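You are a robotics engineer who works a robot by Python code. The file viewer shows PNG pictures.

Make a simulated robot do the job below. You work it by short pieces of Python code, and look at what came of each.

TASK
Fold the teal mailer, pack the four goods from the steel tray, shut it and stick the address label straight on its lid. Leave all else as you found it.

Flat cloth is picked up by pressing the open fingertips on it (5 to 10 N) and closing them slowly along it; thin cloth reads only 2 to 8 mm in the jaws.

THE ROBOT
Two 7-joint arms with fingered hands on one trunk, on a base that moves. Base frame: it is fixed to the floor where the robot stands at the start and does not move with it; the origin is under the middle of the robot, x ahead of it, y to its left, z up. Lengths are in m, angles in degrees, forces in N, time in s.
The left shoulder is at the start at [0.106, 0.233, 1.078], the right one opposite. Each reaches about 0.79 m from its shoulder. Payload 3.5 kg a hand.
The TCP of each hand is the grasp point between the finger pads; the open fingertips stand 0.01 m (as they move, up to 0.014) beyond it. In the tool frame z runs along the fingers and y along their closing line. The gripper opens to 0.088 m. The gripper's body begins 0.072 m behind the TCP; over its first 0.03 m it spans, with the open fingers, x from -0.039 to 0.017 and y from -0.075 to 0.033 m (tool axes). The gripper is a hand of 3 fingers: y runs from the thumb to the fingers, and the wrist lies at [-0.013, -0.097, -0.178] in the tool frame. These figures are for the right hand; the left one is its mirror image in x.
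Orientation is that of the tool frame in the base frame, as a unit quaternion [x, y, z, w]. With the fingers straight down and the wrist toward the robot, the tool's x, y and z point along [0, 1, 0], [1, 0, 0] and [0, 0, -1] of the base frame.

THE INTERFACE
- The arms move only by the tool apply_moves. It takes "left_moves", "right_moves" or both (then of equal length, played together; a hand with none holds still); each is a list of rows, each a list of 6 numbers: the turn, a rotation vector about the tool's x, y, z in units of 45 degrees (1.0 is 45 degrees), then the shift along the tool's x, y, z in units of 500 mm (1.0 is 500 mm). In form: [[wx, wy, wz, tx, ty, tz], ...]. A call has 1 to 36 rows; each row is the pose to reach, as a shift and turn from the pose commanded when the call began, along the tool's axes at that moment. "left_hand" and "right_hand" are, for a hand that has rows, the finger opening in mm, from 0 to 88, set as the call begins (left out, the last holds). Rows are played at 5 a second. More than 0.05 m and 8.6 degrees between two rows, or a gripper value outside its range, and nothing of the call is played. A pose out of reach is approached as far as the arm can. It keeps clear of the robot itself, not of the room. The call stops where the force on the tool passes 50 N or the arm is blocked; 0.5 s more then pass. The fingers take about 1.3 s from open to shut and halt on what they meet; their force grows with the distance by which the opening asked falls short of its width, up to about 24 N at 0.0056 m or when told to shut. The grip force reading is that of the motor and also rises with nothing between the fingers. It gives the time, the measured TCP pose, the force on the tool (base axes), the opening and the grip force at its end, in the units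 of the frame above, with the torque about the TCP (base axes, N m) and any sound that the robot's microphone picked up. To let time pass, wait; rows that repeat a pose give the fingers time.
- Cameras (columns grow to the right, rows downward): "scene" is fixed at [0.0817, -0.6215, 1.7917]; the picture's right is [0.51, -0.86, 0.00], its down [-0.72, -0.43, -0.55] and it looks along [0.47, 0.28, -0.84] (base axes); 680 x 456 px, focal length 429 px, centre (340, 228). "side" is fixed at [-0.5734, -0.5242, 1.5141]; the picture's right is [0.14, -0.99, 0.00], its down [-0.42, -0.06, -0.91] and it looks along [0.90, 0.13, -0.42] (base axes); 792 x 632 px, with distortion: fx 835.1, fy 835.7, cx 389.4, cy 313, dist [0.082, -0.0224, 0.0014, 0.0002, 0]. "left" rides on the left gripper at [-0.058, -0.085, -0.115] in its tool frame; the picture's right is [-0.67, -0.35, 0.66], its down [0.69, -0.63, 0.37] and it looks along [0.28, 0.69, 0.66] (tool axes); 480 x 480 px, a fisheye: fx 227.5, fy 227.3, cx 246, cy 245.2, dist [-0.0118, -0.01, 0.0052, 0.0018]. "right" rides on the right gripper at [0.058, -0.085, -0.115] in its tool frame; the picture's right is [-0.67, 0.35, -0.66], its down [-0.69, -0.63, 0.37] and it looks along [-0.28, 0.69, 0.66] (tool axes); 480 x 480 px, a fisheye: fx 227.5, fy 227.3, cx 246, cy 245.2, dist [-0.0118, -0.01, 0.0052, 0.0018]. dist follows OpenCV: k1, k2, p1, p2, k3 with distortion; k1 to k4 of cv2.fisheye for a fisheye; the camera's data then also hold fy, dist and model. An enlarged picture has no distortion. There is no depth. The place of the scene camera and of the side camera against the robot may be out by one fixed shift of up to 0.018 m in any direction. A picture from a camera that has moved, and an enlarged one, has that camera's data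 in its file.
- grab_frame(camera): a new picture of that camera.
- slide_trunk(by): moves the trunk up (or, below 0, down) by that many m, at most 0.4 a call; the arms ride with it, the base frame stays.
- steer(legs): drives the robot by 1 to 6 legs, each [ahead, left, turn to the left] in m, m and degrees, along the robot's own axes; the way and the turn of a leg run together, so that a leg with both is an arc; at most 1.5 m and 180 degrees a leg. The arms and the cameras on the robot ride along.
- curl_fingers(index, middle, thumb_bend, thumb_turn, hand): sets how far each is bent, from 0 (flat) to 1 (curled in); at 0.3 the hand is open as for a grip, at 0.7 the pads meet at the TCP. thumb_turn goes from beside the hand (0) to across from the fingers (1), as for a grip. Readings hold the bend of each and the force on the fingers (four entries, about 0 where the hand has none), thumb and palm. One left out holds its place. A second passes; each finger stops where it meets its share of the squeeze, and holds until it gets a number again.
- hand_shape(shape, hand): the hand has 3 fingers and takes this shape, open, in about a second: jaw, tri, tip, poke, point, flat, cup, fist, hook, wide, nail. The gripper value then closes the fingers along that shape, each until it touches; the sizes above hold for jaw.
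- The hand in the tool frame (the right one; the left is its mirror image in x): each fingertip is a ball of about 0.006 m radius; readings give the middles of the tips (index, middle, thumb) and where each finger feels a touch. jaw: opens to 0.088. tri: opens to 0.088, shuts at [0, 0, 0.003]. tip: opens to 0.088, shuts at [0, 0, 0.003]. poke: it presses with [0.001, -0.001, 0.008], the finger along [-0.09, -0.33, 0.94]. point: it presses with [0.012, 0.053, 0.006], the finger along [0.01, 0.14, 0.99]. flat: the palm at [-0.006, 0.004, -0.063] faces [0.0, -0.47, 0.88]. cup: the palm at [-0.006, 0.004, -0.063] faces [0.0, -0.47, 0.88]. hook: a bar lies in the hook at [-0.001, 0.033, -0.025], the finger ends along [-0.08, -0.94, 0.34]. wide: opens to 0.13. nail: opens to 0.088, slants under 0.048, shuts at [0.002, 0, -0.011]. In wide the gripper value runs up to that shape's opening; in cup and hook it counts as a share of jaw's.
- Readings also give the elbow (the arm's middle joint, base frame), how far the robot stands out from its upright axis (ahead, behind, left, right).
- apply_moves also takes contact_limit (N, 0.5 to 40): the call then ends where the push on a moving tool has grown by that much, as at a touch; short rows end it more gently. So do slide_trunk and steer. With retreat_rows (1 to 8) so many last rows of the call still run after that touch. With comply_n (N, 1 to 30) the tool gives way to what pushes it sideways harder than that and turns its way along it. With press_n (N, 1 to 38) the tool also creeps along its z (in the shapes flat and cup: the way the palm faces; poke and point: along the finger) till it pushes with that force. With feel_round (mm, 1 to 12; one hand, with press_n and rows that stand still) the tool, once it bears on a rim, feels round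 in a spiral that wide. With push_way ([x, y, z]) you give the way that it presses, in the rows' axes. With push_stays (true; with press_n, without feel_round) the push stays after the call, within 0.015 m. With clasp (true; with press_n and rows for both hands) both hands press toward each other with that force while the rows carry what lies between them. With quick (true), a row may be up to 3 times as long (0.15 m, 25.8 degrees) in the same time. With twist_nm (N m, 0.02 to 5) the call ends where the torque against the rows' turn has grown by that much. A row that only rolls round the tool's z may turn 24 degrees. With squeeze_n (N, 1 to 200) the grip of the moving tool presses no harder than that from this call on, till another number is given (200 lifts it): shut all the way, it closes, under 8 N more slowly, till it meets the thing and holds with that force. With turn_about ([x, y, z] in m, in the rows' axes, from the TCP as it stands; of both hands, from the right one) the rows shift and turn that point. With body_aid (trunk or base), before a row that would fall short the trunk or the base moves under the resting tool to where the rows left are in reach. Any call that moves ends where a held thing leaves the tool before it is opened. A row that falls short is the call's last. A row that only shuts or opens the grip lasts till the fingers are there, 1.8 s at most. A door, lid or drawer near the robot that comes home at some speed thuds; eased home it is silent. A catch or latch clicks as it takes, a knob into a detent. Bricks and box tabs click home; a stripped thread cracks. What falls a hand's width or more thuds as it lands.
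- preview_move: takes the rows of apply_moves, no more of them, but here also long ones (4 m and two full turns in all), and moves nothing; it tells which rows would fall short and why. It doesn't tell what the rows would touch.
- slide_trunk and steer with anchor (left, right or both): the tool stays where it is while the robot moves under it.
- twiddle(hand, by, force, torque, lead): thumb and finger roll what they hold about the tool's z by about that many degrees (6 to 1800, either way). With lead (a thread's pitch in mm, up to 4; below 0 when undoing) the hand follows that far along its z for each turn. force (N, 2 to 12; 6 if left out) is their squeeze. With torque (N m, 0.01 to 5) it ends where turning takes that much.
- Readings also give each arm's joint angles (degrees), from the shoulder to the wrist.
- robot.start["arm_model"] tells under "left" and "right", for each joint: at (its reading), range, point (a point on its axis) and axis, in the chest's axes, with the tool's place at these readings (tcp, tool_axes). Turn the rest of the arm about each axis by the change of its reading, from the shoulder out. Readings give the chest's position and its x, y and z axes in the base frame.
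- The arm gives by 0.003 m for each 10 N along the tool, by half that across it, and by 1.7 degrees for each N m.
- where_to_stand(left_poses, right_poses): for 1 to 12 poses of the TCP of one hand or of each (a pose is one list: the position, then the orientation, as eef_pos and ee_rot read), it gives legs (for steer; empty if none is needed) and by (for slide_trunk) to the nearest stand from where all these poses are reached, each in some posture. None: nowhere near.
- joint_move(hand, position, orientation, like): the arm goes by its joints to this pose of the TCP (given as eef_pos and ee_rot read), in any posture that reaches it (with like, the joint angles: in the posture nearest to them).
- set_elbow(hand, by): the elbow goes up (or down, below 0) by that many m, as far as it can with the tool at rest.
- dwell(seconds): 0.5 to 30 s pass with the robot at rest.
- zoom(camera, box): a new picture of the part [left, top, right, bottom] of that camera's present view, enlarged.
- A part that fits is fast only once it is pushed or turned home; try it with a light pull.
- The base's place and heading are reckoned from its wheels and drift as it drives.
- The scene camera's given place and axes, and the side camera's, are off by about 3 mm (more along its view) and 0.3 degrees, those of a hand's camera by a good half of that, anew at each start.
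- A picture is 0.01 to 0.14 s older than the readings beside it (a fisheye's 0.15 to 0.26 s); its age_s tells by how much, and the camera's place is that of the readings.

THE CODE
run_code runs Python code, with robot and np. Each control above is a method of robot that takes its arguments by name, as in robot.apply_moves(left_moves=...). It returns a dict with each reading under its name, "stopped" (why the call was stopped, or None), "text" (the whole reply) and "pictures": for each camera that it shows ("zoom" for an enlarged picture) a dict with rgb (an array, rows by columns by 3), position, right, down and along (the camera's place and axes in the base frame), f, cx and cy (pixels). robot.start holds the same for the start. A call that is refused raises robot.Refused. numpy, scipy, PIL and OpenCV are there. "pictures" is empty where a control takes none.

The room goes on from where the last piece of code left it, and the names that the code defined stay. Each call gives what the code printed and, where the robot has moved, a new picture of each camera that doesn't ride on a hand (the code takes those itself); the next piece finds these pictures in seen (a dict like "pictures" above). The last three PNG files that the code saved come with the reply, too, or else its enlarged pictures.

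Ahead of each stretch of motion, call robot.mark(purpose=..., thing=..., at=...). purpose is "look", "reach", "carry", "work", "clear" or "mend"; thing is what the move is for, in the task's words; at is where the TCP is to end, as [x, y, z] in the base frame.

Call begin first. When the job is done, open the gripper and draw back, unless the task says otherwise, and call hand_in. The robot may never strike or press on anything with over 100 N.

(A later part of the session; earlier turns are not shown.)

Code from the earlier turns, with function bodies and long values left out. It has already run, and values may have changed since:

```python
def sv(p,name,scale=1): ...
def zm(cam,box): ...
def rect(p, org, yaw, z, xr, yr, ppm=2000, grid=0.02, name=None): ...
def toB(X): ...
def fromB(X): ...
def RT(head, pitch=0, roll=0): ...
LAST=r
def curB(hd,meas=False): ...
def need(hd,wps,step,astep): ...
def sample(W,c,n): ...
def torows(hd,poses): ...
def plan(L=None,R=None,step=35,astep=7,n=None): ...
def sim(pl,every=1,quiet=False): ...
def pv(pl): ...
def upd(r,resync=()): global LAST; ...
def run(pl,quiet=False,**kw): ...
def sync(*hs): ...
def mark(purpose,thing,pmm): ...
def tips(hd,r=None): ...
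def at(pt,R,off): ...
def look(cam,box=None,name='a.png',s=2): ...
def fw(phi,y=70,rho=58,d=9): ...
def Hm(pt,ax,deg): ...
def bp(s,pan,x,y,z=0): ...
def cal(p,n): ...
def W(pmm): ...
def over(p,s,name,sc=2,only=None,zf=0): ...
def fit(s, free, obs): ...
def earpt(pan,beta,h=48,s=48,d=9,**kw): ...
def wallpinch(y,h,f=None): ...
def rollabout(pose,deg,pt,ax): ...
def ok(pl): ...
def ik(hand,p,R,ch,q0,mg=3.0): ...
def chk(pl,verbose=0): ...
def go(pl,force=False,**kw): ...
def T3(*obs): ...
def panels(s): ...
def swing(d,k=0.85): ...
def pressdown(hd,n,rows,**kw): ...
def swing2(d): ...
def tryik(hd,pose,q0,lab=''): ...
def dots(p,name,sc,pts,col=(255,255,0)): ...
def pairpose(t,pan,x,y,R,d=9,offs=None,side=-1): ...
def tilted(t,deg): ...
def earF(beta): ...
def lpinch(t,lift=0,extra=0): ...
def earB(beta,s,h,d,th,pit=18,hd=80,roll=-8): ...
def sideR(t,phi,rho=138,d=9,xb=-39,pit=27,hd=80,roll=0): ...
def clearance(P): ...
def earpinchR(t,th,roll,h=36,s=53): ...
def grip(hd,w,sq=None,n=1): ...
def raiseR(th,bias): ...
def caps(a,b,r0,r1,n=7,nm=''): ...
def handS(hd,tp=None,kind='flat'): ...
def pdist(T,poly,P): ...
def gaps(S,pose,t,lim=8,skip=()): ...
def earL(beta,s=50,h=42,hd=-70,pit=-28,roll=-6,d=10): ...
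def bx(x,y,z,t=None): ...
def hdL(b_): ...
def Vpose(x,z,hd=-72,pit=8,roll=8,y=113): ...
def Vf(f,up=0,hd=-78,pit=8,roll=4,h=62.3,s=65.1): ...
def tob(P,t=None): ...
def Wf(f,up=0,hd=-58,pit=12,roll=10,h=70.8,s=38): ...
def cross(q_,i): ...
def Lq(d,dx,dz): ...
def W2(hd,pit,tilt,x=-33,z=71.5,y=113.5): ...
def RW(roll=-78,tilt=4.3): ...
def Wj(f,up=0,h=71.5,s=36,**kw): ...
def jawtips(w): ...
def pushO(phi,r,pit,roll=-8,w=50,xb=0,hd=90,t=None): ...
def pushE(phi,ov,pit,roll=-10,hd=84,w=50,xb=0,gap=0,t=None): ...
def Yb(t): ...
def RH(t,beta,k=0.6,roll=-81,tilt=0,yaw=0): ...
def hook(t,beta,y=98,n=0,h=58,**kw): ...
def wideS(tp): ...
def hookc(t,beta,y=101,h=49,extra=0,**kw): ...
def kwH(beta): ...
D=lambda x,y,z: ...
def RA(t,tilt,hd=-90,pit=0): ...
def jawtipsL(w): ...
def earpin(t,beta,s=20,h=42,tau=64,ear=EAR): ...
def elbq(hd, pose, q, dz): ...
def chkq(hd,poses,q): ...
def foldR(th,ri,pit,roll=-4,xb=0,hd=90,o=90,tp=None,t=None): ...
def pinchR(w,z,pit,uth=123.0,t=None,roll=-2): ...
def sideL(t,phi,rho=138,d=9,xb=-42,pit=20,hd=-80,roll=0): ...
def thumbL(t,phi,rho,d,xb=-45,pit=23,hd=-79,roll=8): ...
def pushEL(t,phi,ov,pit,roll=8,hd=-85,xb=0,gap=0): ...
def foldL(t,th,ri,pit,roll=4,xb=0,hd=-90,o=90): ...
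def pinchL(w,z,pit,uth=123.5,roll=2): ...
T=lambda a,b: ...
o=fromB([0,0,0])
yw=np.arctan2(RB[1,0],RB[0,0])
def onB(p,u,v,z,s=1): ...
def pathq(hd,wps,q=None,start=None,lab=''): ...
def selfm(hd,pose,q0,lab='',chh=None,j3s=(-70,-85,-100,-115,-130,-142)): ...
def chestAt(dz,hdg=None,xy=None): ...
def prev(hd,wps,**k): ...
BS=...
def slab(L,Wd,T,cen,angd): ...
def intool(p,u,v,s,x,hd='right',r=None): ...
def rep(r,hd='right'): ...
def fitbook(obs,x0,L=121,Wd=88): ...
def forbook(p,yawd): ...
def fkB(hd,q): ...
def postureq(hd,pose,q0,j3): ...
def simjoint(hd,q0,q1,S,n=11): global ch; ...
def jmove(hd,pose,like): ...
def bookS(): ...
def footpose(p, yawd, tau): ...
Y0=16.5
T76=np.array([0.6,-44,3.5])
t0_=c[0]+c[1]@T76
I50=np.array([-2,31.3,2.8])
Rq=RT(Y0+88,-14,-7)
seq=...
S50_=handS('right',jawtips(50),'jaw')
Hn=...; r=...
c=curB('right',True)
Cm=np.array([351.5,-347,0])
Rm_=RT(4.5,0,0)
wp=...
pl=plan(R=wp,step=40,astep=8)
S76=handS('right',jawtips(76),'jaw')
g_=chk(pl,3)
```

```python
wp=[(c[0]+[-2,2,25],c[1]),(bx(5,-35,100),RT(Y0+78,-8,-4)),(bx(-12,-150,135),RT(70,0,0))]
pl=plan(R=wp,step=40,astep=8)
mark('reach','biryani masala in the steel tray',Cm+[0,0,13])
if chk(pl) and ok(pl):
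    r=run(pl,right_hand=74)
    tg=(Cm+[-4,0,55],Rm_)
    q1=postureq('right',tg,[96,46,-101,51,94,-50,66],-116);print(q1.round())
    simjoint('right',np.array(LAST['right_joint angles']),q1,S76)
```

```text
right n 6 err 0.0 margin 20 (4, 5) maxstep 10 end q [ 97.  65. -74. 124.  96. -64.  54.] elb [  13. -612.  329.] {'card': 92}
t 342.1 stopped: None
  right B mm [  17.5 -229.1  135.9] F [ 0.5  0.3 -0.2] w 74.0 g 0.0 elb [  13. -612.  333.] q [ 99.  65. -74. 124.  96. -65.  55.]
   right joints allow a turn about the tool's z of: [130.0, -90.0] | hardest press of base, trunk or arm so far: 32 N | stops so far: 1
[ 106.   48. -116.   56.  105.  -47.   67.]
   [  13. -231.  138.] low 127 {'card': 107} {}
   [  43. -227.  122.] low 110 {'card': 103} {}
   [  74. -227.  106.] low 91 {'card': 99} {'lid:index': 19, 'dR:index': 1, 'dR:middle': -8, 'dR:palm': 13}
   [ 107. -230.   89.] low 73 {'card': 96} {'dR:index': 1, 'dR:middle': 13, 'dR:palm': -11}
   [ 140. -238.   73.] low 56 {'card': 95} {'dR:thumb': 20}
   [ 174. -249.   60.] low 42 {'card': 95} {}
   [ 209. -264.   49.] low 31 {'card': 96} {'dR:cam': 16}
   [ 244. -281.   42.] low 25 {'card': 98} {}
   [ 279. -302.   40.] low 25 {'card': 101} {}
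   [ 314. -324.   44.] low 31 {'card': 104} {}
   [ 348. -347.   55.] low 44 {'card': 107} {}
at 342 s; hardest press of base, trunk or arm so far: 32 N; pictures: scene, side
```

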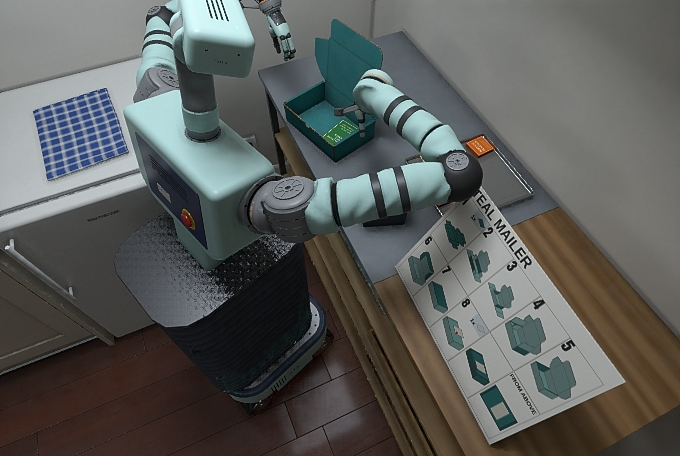

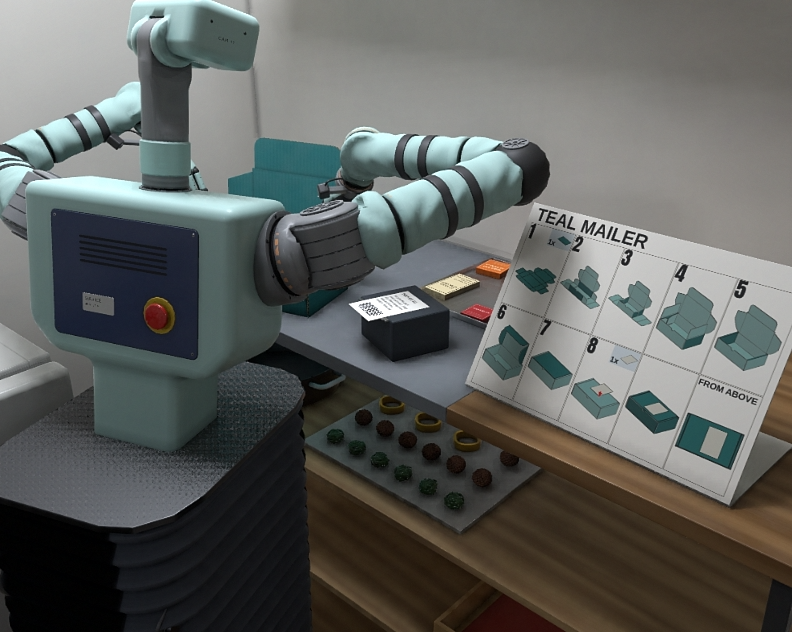

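```python
tg=(np.array([120,-350,130.]),RT(15,0,0))
q1=postureq('right',tg,[110,66,-110,120,90,-70,110],-112);print(q1.round())
simjoint('right',np.array(LAST['right_joint angles']),q1,S76,7)
```

```text
[ 124.   76. -112.  123.   85.  -69.  106.]
   [  13. -231.  138.] low 127 {'card': 107} {}
   [  30. -246.  132.] low 119 {} {}
   [  48. -264.  127.] low 114 {} {}
   [  66. -283.  125.] low 112 {} {}
   [  85. -304.  125.] low 112 {} {}
   [ 103. -326.  127.] low 115 {} {}
   [ 120. -350.  130.] low 119 {} {}
at 342 s; hardest press of base, trunk or arm so far: 32 N; pictures: none, as the robot has not moved
```

```python
r=jmove('right',tg,q1)
pl=plan(R=[(np.array([240,-348,100]),RT(7,0,0)),(Cm+[-12,0,60],Rm_),(Cm+[0,0,36],Rm_)],step=40,astep=8)
if chk(pl) and ok(pl):
    r=run(pl);rep(r);print(tips('right'))
    Hn=robot.grab_frame(camera='right')['pictures']['right'];sv(Hn,'a.png',2)
    rect(Hn,o,yw,o[2]+0.015,(0.28,0.42),(-0.42,-0.28),ppm=6000,grid=0.01,name='b.png')
    Zsd=zm('side',[455,235,525,291]);sv(Zsd,'c.png')
```

```text
t 343.5 stopped: None
  right B mm [ 120.5 -350.5  129.3] F [-0.6 -0.4  0.8] w 74.0 g 0.0 elb [ -31. -656.  402.] q [ 121.   77. -108.  124.   86.  -72.  106.]
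   hardest press of base, trunk or arm so far: 32 N | stops so far: 1
right n 7 err 0.0 margin 28 (4, 0) maxstep 13 end q [  98.   47. -102.   53.   96.  -52.   68.] elb [  32. -529.  293.] {'card': 87}
t 345.3 stopped: None
  right B mm [ 350.8 -346.2   37.5] F [-0.2 -0.8 -1.4] w 74.0 g 0.0 elb [  29. -534.  300.] q [  99.   48. -104.   56.   96.  -52.   69.]
   right joints allow a turn about the tool's z of: [40.0, -50.0] | hardest press of base, trunk or arm so far: 32 N | stops so far: 1
t 345.3 None tips [[5.0, 42.6, 3.0], [-9.1, 43.0, 3.2], [-0.3, -42.5, 3.3]] touch None [0.0, 0.0, 0.0, 0.0, 0.0, 0.0] F [-0.2 -0.8 -1.4]
[[ 392.8513 -337.9826   34.362 ]
 [ 394.3062 -352.0126   34.1326]
 [ 308.3874 -349.6458   34.3471]]
at 345 s; hardest press of base, trunk or arm so far: 32 N; pictures: scene, side, a.png, b.png, c.png
```

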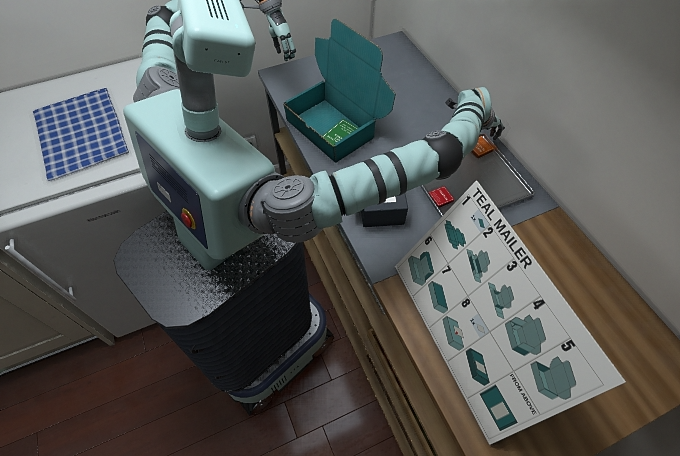

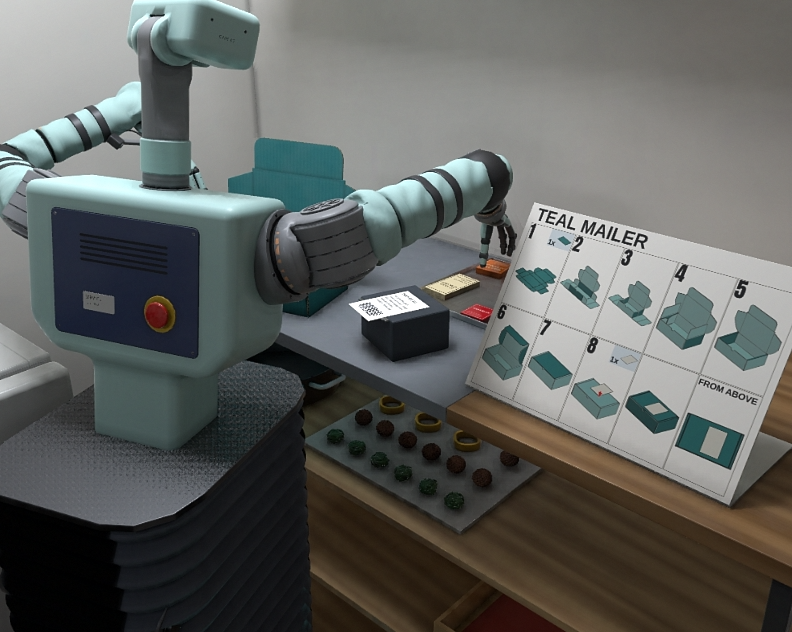

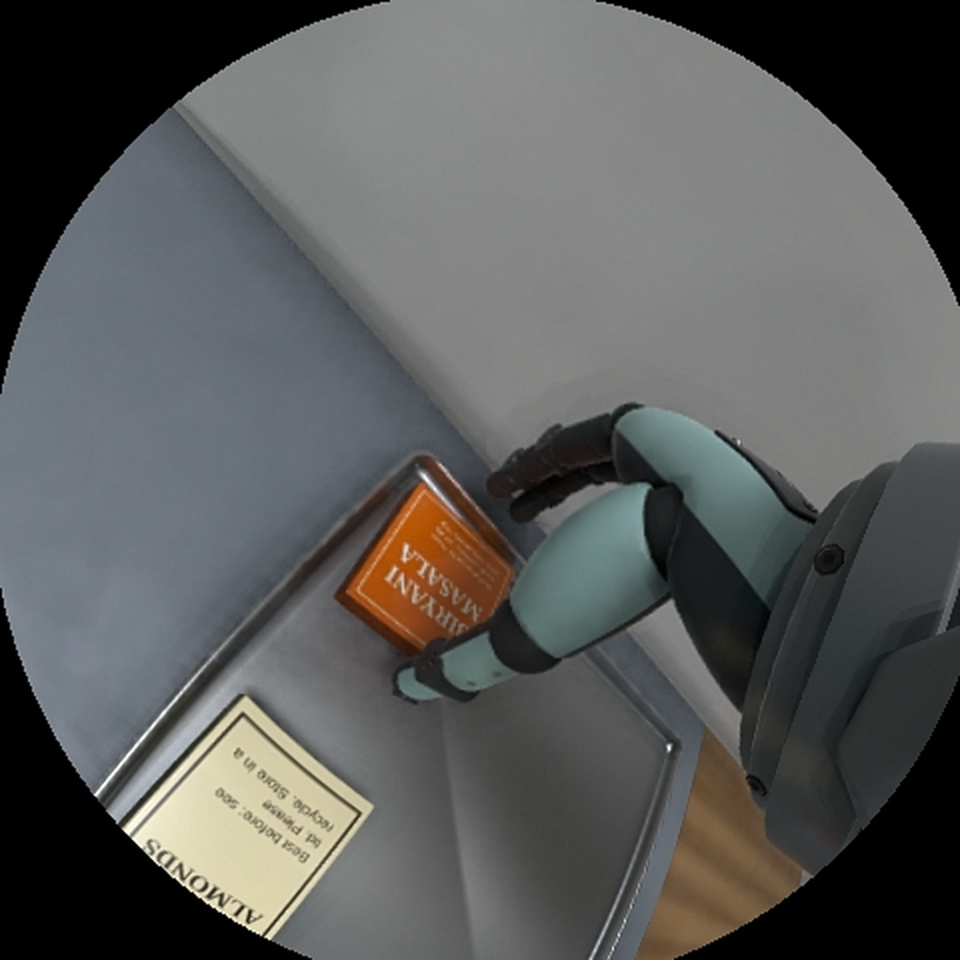

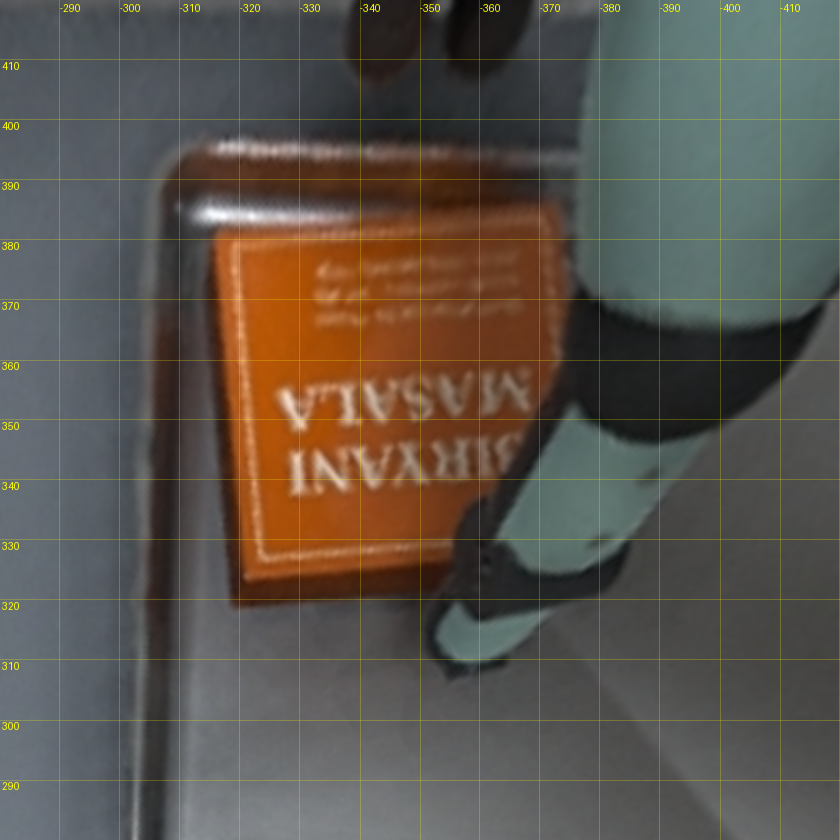

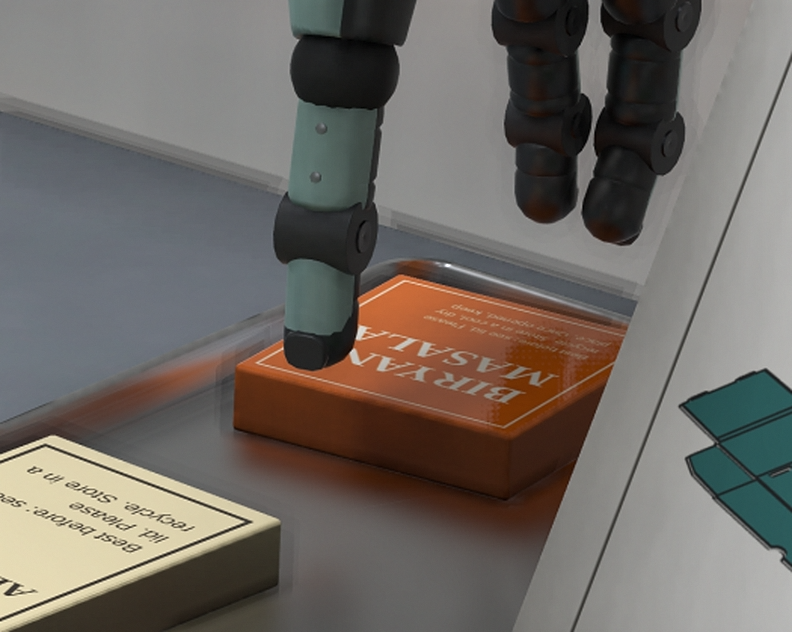

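```python
c=curB('right');m=curB('right',True);p0=c[0]+[-4.6,0,0];dz=m[0][2]-c[0][2]
r=run({'right':[(np.array([p0[0],p0[1],z-dz]),c[1]) for z in (29,23,19,16,13.5)]},contact_limit=3.5);rep(r);print(tips('right'))
Zsd=zm('side',[455,235,525,291]);sv(Zsd,'c.png')
Zh=zm('right',[160,200,300,360]);sv(Zh,'a.png',2)
```

```text
t 346.8 stopped: stopped in row 4 (right hand): the force on the tool changed by as much as was asked; the commanded pose now lies on the row's line, as far along as the tool got
  right B mm [ 347.  -345.3   23.4] F [-1.  -0.1  1.6] w 73.7 g 0.0 elb [  32. -533.  297.] q [  98.   48. -104.   56.   93.  -50.   72.]
   right joints allow a turn about the tool's z of: [40.0, -50.0] | hardest press of base, trunk or arm so far: 32 N | stops so far: 1 | stopped in row 4 (right hand): the force on the tool changed by as much as was asked; the commanded pose now lies on the row's line, as far along as the tool got
t 346.8 stopped in row 4 (right hand): the force on the tool changed by as much as was asked; the commanded pose now lies on the row's line, as far along as the tool got tips [[5.0, 42.6, 3.0], [-9.4, 42.5, 2.5], [-0.1, -44.0, 2.8]] touch [None, [-13.8, 43.6, 8.3], None] [0.0, 1.7, 0.0, 0.0, 0.0, 0.0] F [-1.  -0.1  1.6]
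[[ 389.0825 -337.0829   20.571 ]
 [ 390.0604 -351.4513   21.0349]
 [ 303.1082 -348.6595   20.436 ]]
at 347 s; hardest press of base, trunk or arm so far: 32 N; pictures: scene, side, c.png, a.png
```

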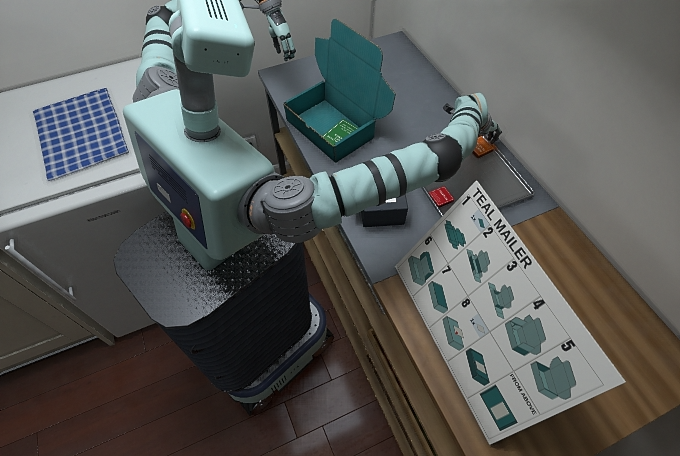

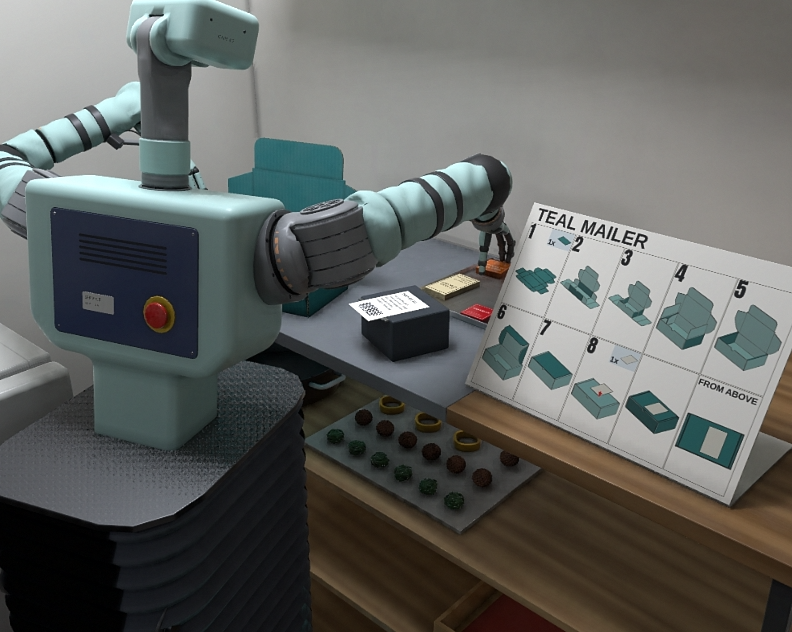

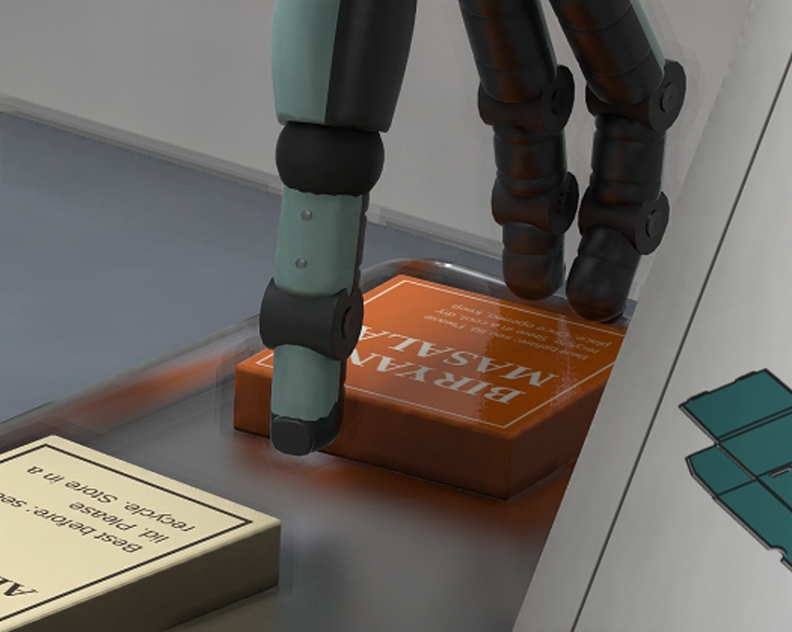

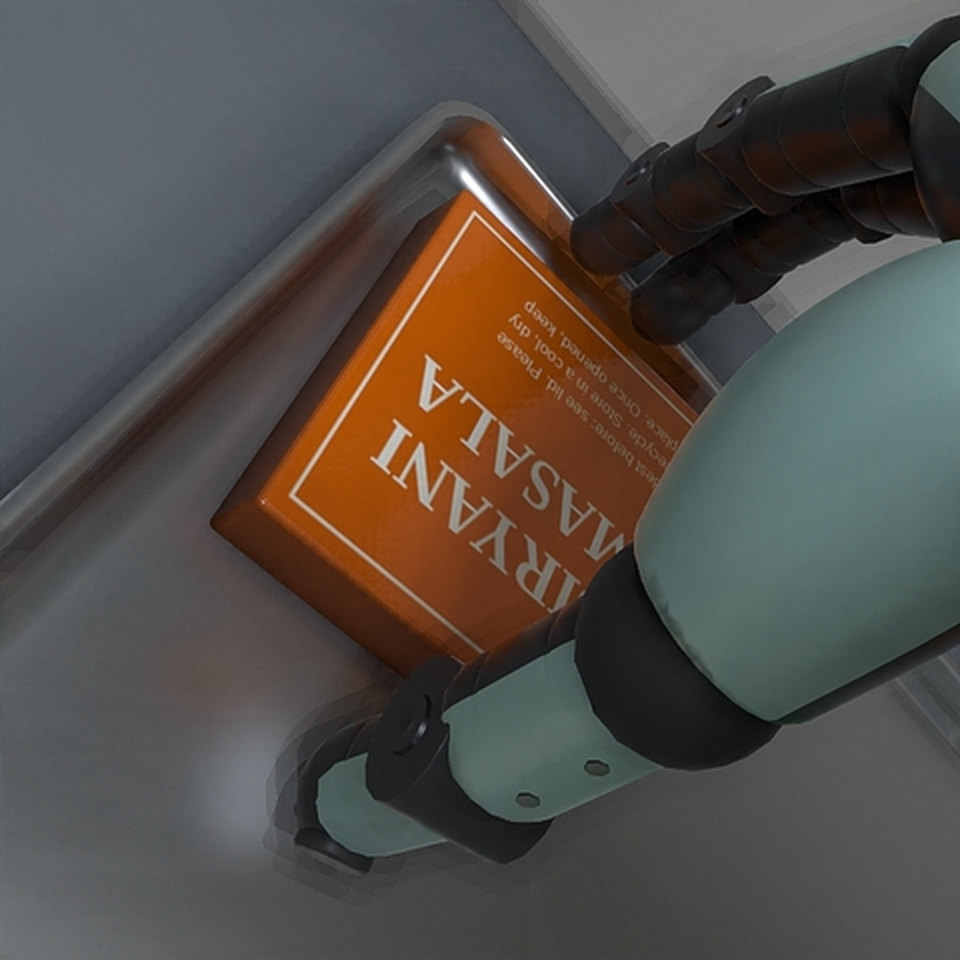

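```python
c=curB('right')
seq=[(-3,0),(-5.5,-1.5),(-7,-4),(-7.5,-7),(-7.5,-9.8)]
r=run({'right':[(c[0]+[a,0,z],c[1]) for a,z in seq]},contact_limit=5);rep(r);print(tips('right'))
Zsd=zm('side',[455,235,525,291]);sv(Zsd,'c.png')
Zh=zm('right',[160,200,300,360]);sv(Zh,'a.png',2)
```

```text
! right off by 2.8 mm 0.0 deg
t 348.1 stopped: None
  right B mm [ 340.4 -347.8   12.6] F [ 0.2 -0.8  2.4] w 73.9 g 0.0 elb [  31. -539.  294.] q [  98.   49. -105.   60.   90.  -50.   75.]
   right joints allow a turn about the tool's z of: [50.0, -60.0] | hardest press of base, trunk or arm so far: 32 N | stops so far: 1
t 348.1 None tips [[5.0, 42.6, 3.0], [-8.9, 43.0, 3.0], [-0.1, -44.0, 2.8]] touch [None, [-7.1, 43.5, 8.9], None] [0.0, 2.2, 0.0, 0.1, 0.1, 0.0] F [ 0.2 -0.8  2.4]
[[ 382.5288 -339.5688    9.771 ]
 [ 383.9696 -353.3997    9.738 ]
 [ 296.5546 -351.1454    9.636 ]]
at 348 s; hardest press of base, trunk or arm so far: 32 N; pictures: scene, side, c.png, a.png
```

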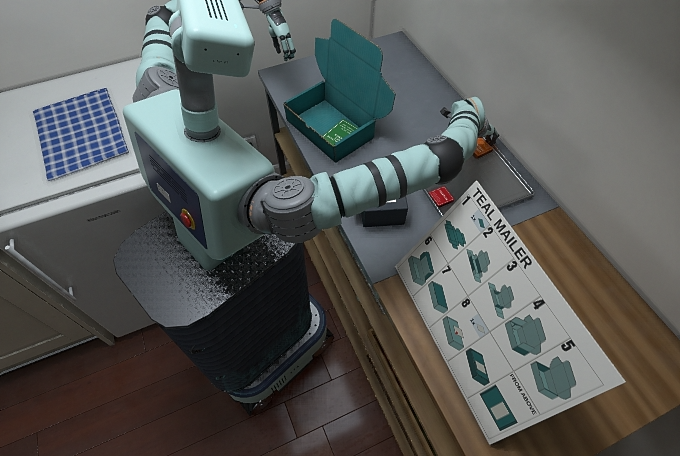

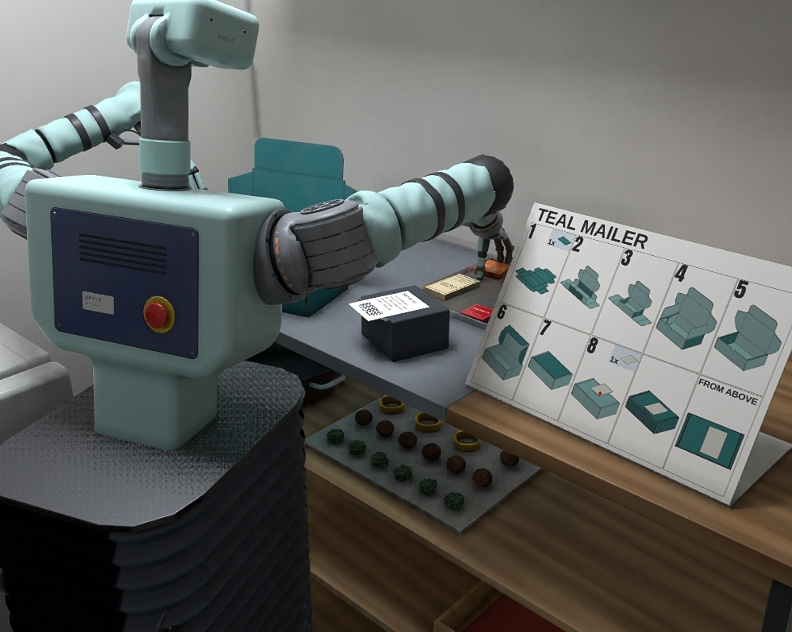

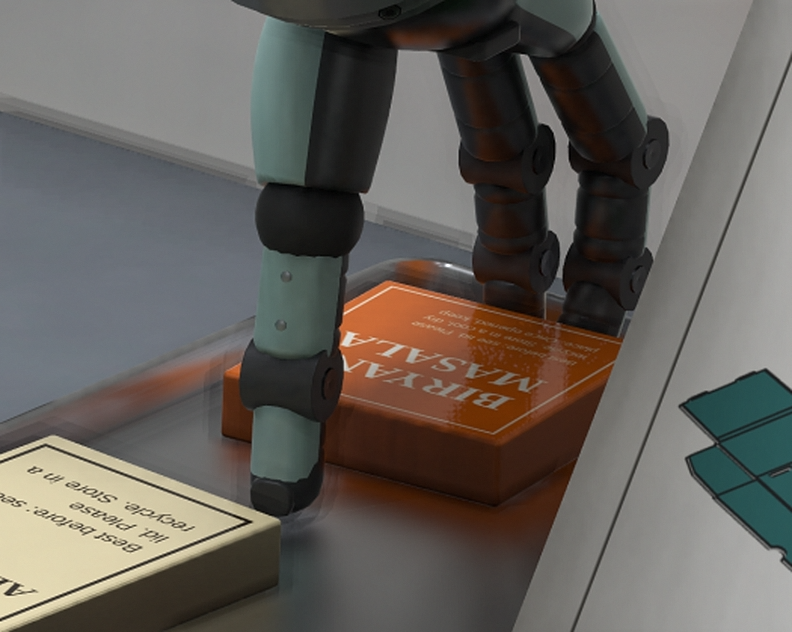

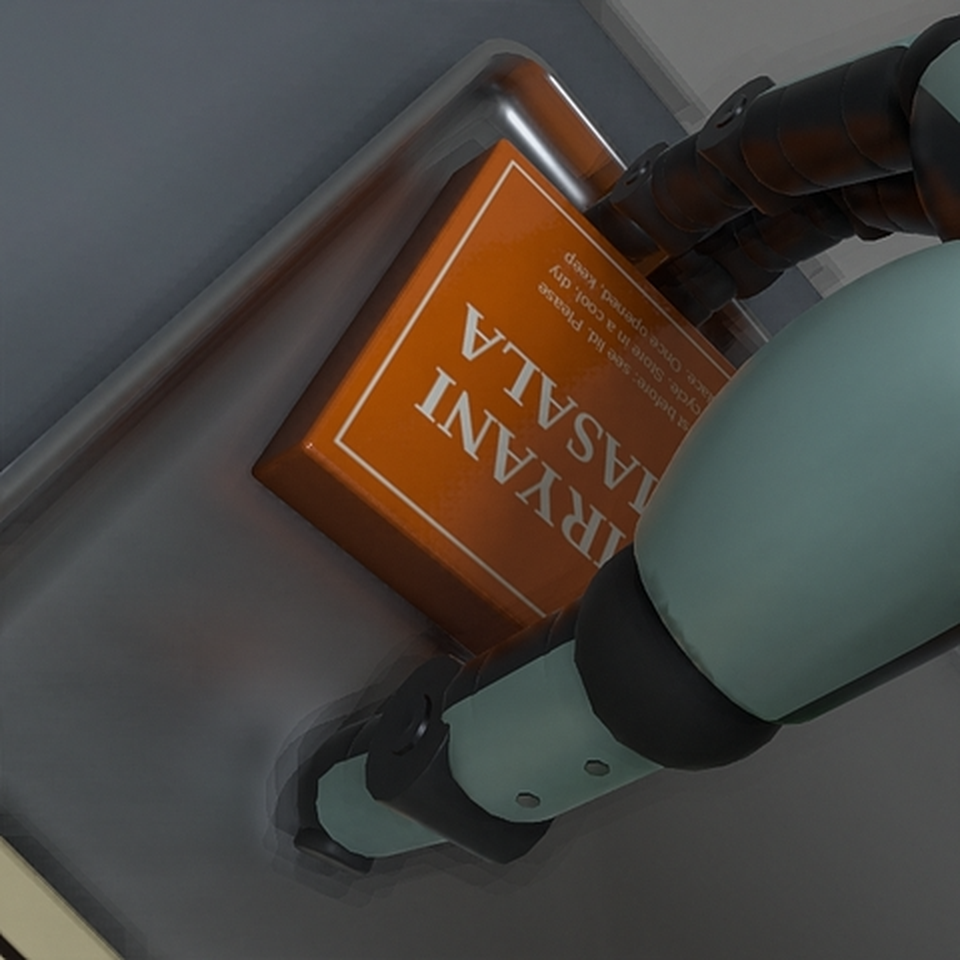

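```python
c=curB('right')
run({'right':[(c[0]+[0,0,2.3],c[1])]},quiet=True)
r=grip('right',0,10,n=4);rep(r)
if r['right_finger forces'][4]<4: r=robot.dwell(seconds=0.5);upd(r);rep(r)
c=curB('right')
mark('carry','biryani masala into the mailer',bx(5,50,14))
if r['right_finger forces'][4]>4:
    r=run({'right':[(c[0]+d_,c[1]) for d_ in ([-1,0,5],[-3,0,13],[-7,0,24])]},quiet=True);rep(r)
Zsd=zm('side',[455,235,525,291]);sv(Zsd,'c.png')
Zh=zm('right',[160,200,300,360]);sv(Zh,'a.png',2)
```

```text
! right off by 3.9 mm 0.2 deg
t 350.1 right w 54.5 [6.3, 3.1, 0.0, 0.1, 9.3, 0.0] None
t 350.1 None tips [[4.8, 31.2, 2.5], [-8.4, 31.9, 3.0], [-0.1, -34.3, 3.0]] touch [[5.4, 27.0, 3.0], [-9.4, 27.5, 4.2], [-0.3, -29.6, 3.0]] [6.3, 3.1, 0.0, 0.1, 9.3, 0.0] F [0.7 0.5 0.6]
  ! right off by 2.9 mm 0.2 deg
t 351.1 None tips [[4.8, 31.2, 2.5], [-8.4, 31.9, 3.0], [-0.4, -34.6, 3.4]] touch [[4.9, 26.3, 2.2], [-9.0, 28.1, 3.1], [0.0, -31.1, 3.1]] [6.6, 3.0, 0.1, 0.0, 9.7, 0.1] F [ 0.1 -0.  -1. ]
at 351 s; hardest press of base, trunk or arm so far: 32 N; pictures: scene, side, c.png, a.png
```

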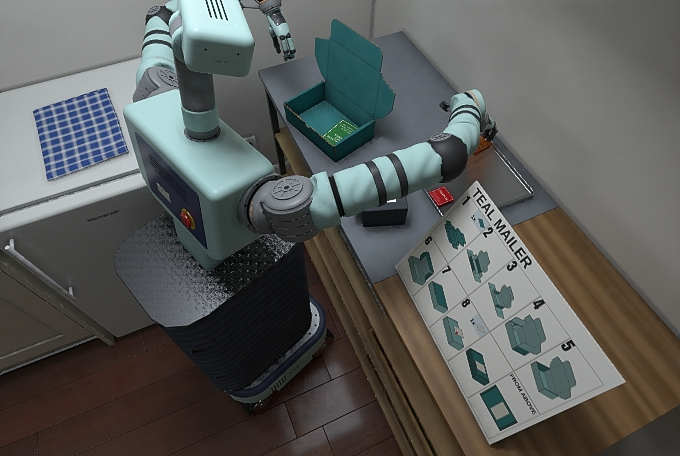

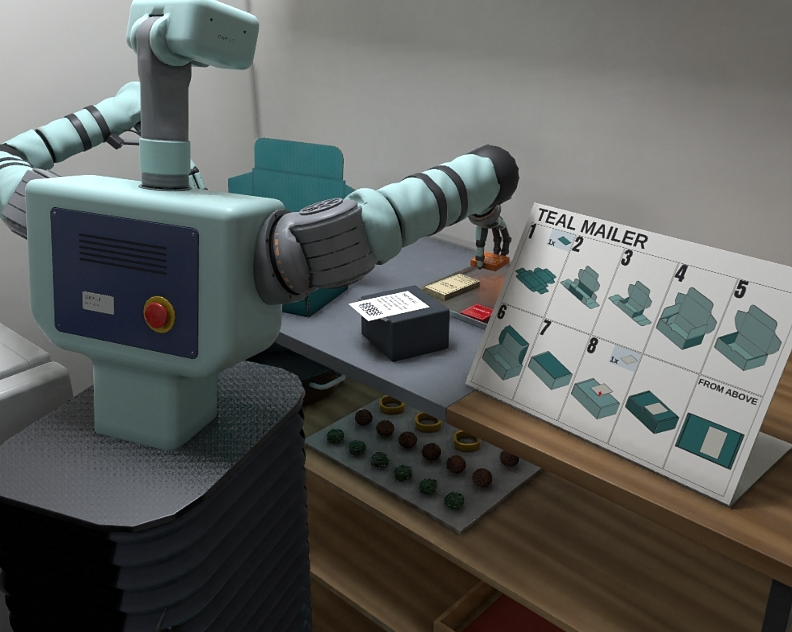

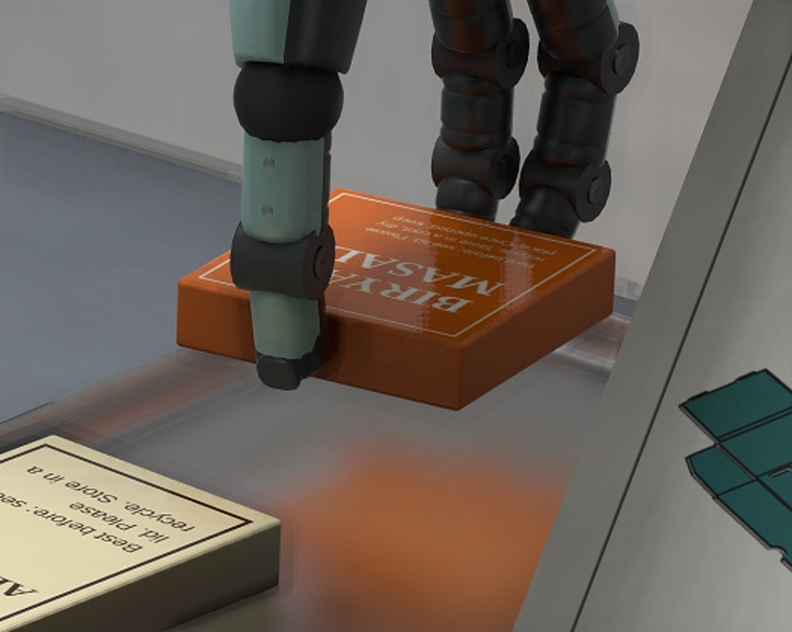

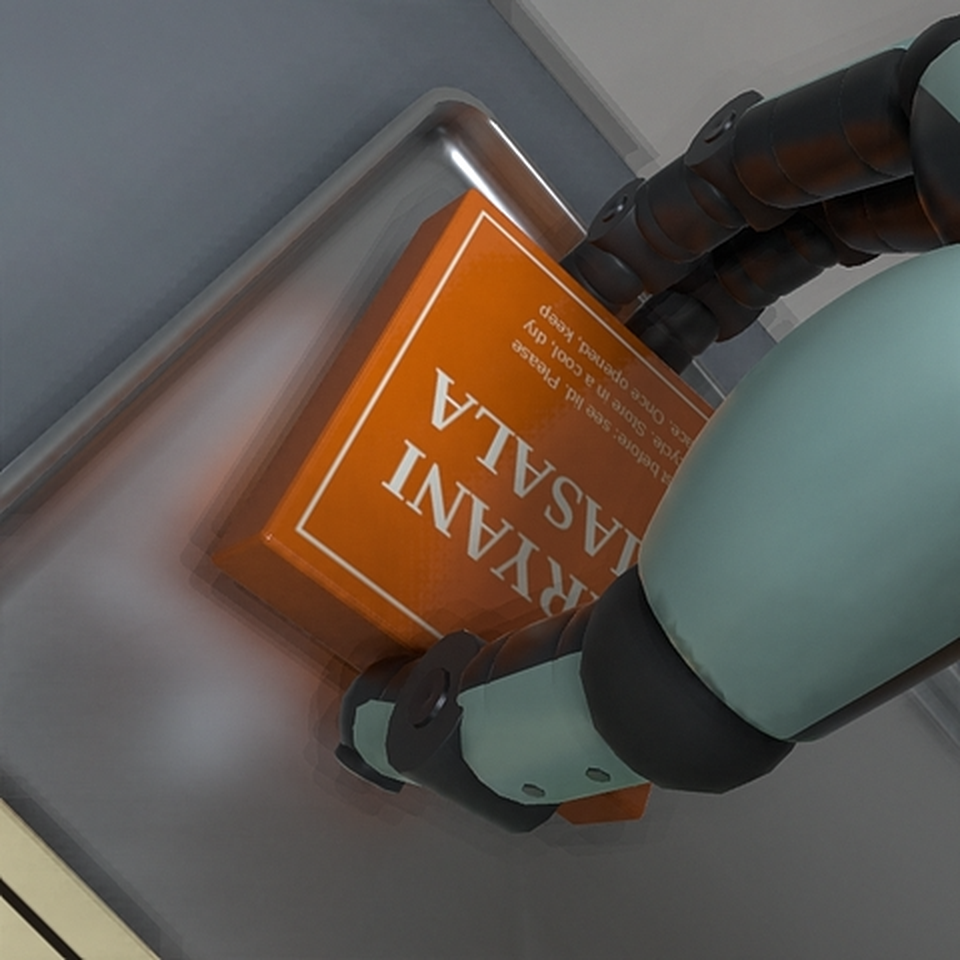

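```python
p_=bx(0,-3,0);BS.update(x=round(p_[0],1),y=round(p_[1],1))
sync('right');Rp=RT(Y0+6,0,0)
SB=handS('right',None,'jaw')+slab(50,50,14,[0,-1.5,4],0)
wp=[(np.array([280,-345,80]),RT(5,0,0)),(np.array([130,-335,112]),RT(8,0,0)),(bx(-2,-215,112),RT(15,0,0)),(bx(0,-80,110),RT(20,0,0)),(bx(2,25,92),Rp),(bx(2,42,55),Rp),(bx(2,42,21),Rp)]
pl=plan(R=wp,step=36,astep=7)
for p in pl['right']:
    g_=gaps(SB,p,BS,14)
    if g_: print(tob(p[0]).round(),g_)
g_=chk(pl,4);o_=ok(pl)
mark('carry','biryani masala into the mailer',bx(2,42,15))
if g_ and o_:
    r=run(pl);rep(r)
    if not r['stopped']:
        r=run({'right':[(bx(2,42,z),Rp) for z in (17.5,15.5,13.5,12)]},contact_limit=1.5);rep(r)
    Hn=robot.grab_frame(camera='right')['pictures']['right'];sv(Hn,'a.png',2)
```

```text
[ 2. 42. 21.] {'base:index': 10, 'base:middle': 9, 'base:thumb': 9, 'base:good': 7, 'table:index': 12, 'table:middle': 12, 'table:thumb': 12, 'table:good': 10}
   0 [ 305. -346.   60.] [ 104.   56. -106.   74.   89.  -56.   83.] [  24. -565.  333.]
   4 [ 174. -338.  103.] [ 116.   68. -108.  110.   85.  -70.  109.] [  -5. -615.  388.]
   8 [  45. -293.  112.] [ 123.   63. -108.  132.   86.  -80.  130.] [  -9. -585.  418.]
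   12 [   7. -158.  109.] [ 125.   37. -102.  114.   93.  -81.  133.] [  -8. -449.  416.]
   16 [-24. -46.  56.] [ 120.   14. -101.   90.   92.  -80.  130.] [ -37. -343.  361.]
right n 18 err 0.0 margin 12 (4, 8) maxstep 10 end q [ 117.   12. -103.   88.   88.  -78.  132.] elb [ -36. -335.  338.] {'card': 87}
t 355.3 stopped: None
  right B mm [-24.3 -46.7  20. ] F [0.8 0.1 0.2] w 55.0 g 10.0 elb [ -37. -337.  347.] q [ 119.   12. -104.   90.   88.  -77.  132.]
   right joints allow a turn about the tool's z of: [20.0, -60.0] | hardest press of base, trunk or arm so far: 32 N | stops so far: 1
t 355.3 None tips [[3.7, 31.5, 3.5], [-8.4, 31.9, 3.0], [1.1, -34.6, 2.8]] touch [[3.9, 28.0, 3.6], [-8.7, 28.1, 3.1], [0.9, -30.2, 3.4]] [6.3, 2.9, 0.0, 0.1, 9.1, 0.0] F [0.8 0.1 0.2]
t 356.8 stopped: stopped in row 4 (right hand): the force on the tool changed by as much as was asked; the commanded pose now lies on the row's line, as far along as the tool got
  right B mm [-24.8 -46.7  12.9] F [-0.7  0.5 -0.2] w 53.6 g 10.1 elb [ -39. -335.  340.] q [ 118.   12. -104.   90.   88.  -77.  133.]
   right joints allow a turn about the tool's z of: [20.0, -60.0] | hardest press of base, trunk or arm so far: 32 N | stops so far: 1 | stopped in row 4 (right hand): the force on the tool changed by as much as was asked; the commanded pose now lies on the row's line, as far along as the tool got
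t 356.8 stopped in row 4 (right hand): the force on the tool changed by as much as was asked; the commanded pose now lies on the row's line, as far along as the tool got tips [[4.2, 29.7, 3.1], [-8.4, 31.9, 3.0], [-0.1, -35.0, 2.9]] touch [[4.9, 27.3, 3.7], [-9.2, 28.3, 2.4], [0.6, -31.0, 2.8]] [6.7, 2.6, 0.0, 0.0, 9.3, 0.0] F [-0.7  0.5 -0.2]
at 357 s; hardest press of base, trunk or arm so far: 32 N; pictures: scene, side, a.png
```

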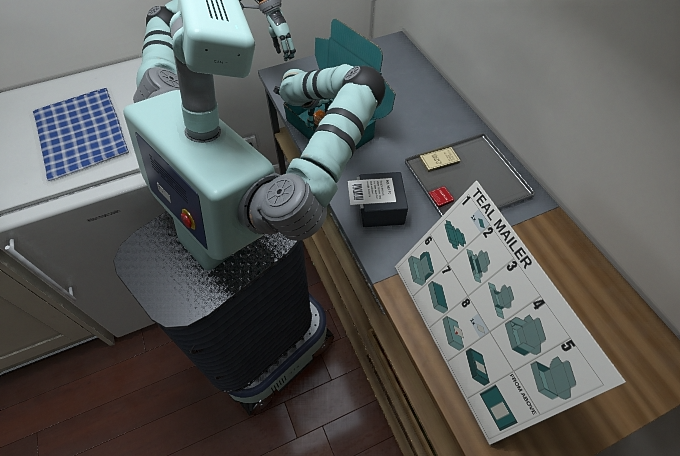

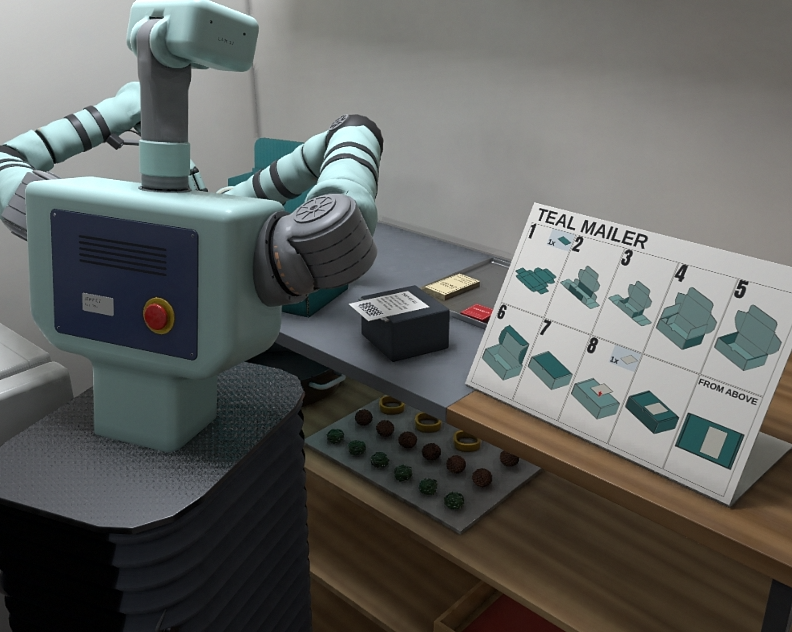

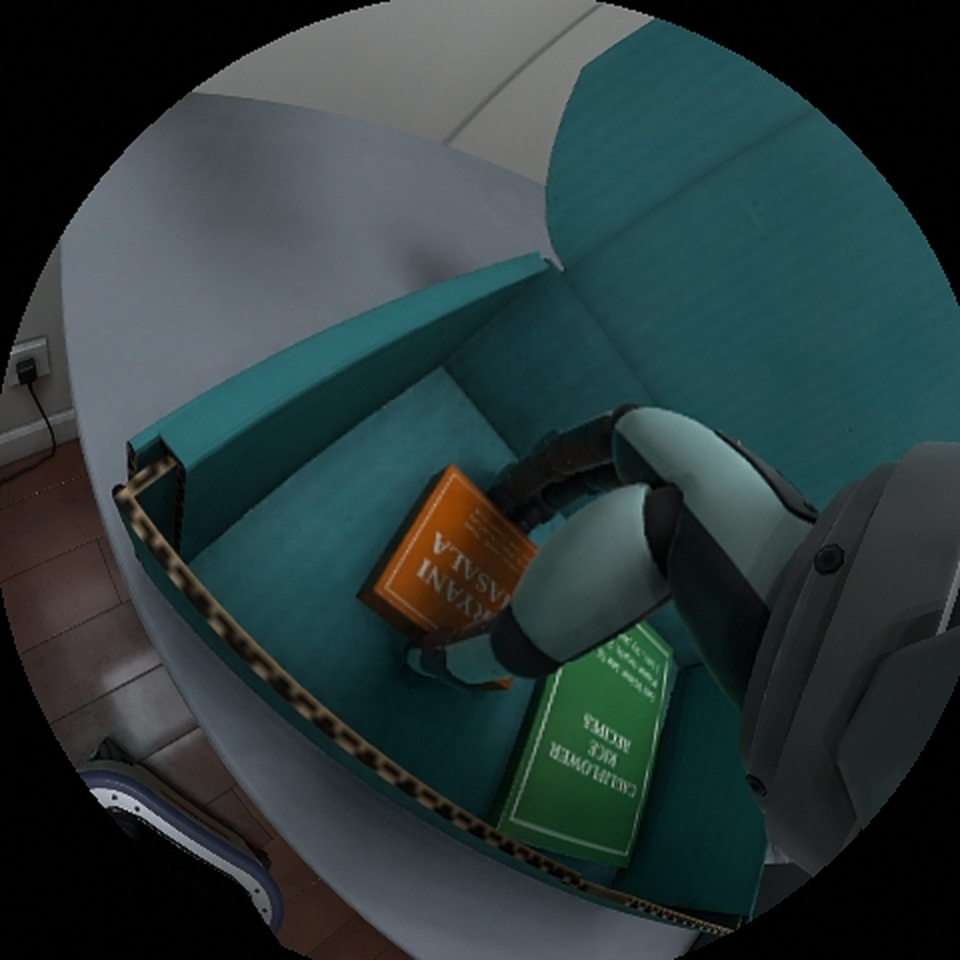

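```python
c=curB('right');Ca=np.array([221,-340,0.]);T74=np.array([0,-43.5,3.])
def toalm(hh,ro=0):
    Ra=RT(hh,0,ro);tg=at([223,-309,32],Ra,T74)
    return [(c[0]+[0,0,2],c[1]),(c[0]+[0,0,45],c[1]),(bx(2,15,100),RT(20,0,0)),(bx(0,-120,112),RT(12,0,0)),(bx(8,-235,112),RT(-5,0,0)),(np.array([150,-345,100]),RT(-45,0,ro/2)),(tg[0]+[-10,0,35],RT(hh+6,0,ro)),tg]
S74=handS('right',jawtips(74),'jaw')
for hh,ro in [(-80,0),(-86,0),(-92,0),(-90,-5)]:
    pl=plan(R=toalm(hh,ro),step=40,astep=8);print(hh,ro,[gaps(S74,p,BS,12) for p in pl['right'][2:] if gaps(S74,p,BS,12)],end=' ');chk(pl);print(ok(pl))
```

```text
-80 0 [] right n 19 err 0.0 margin 3 (7, 18) maxstep 11 end q [ 114.   32. -129.   58.  142. -103.  169.] elb [  15. -437.  339.] {}
True
-86 0 [] right n 19 err 0.0 margin 3 (7, 17) maxstep 11 end q [ 116.   28. -139.   55.  153. -101.  169.] elb [   7. -417.  343.] {}
True
-92 0 [] right n 20 err 2.4 margin 3 (7, 16) maxstep 11 end q [ 116.   26. -144.   52.  161. -101.  169.] elb [   5. -409.  341.] {}
True
-90 -5 [] right n 20 err 0.4 margin 3 (7, 18) maxstep 12 end q [ 112.   26. -137.   45.  161. -111.  169.] elb [  10. -412.  321.] {}
True
at 357 s; hardest press of base, trunk or arm so far: 32 N; pictures: scene, side
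```

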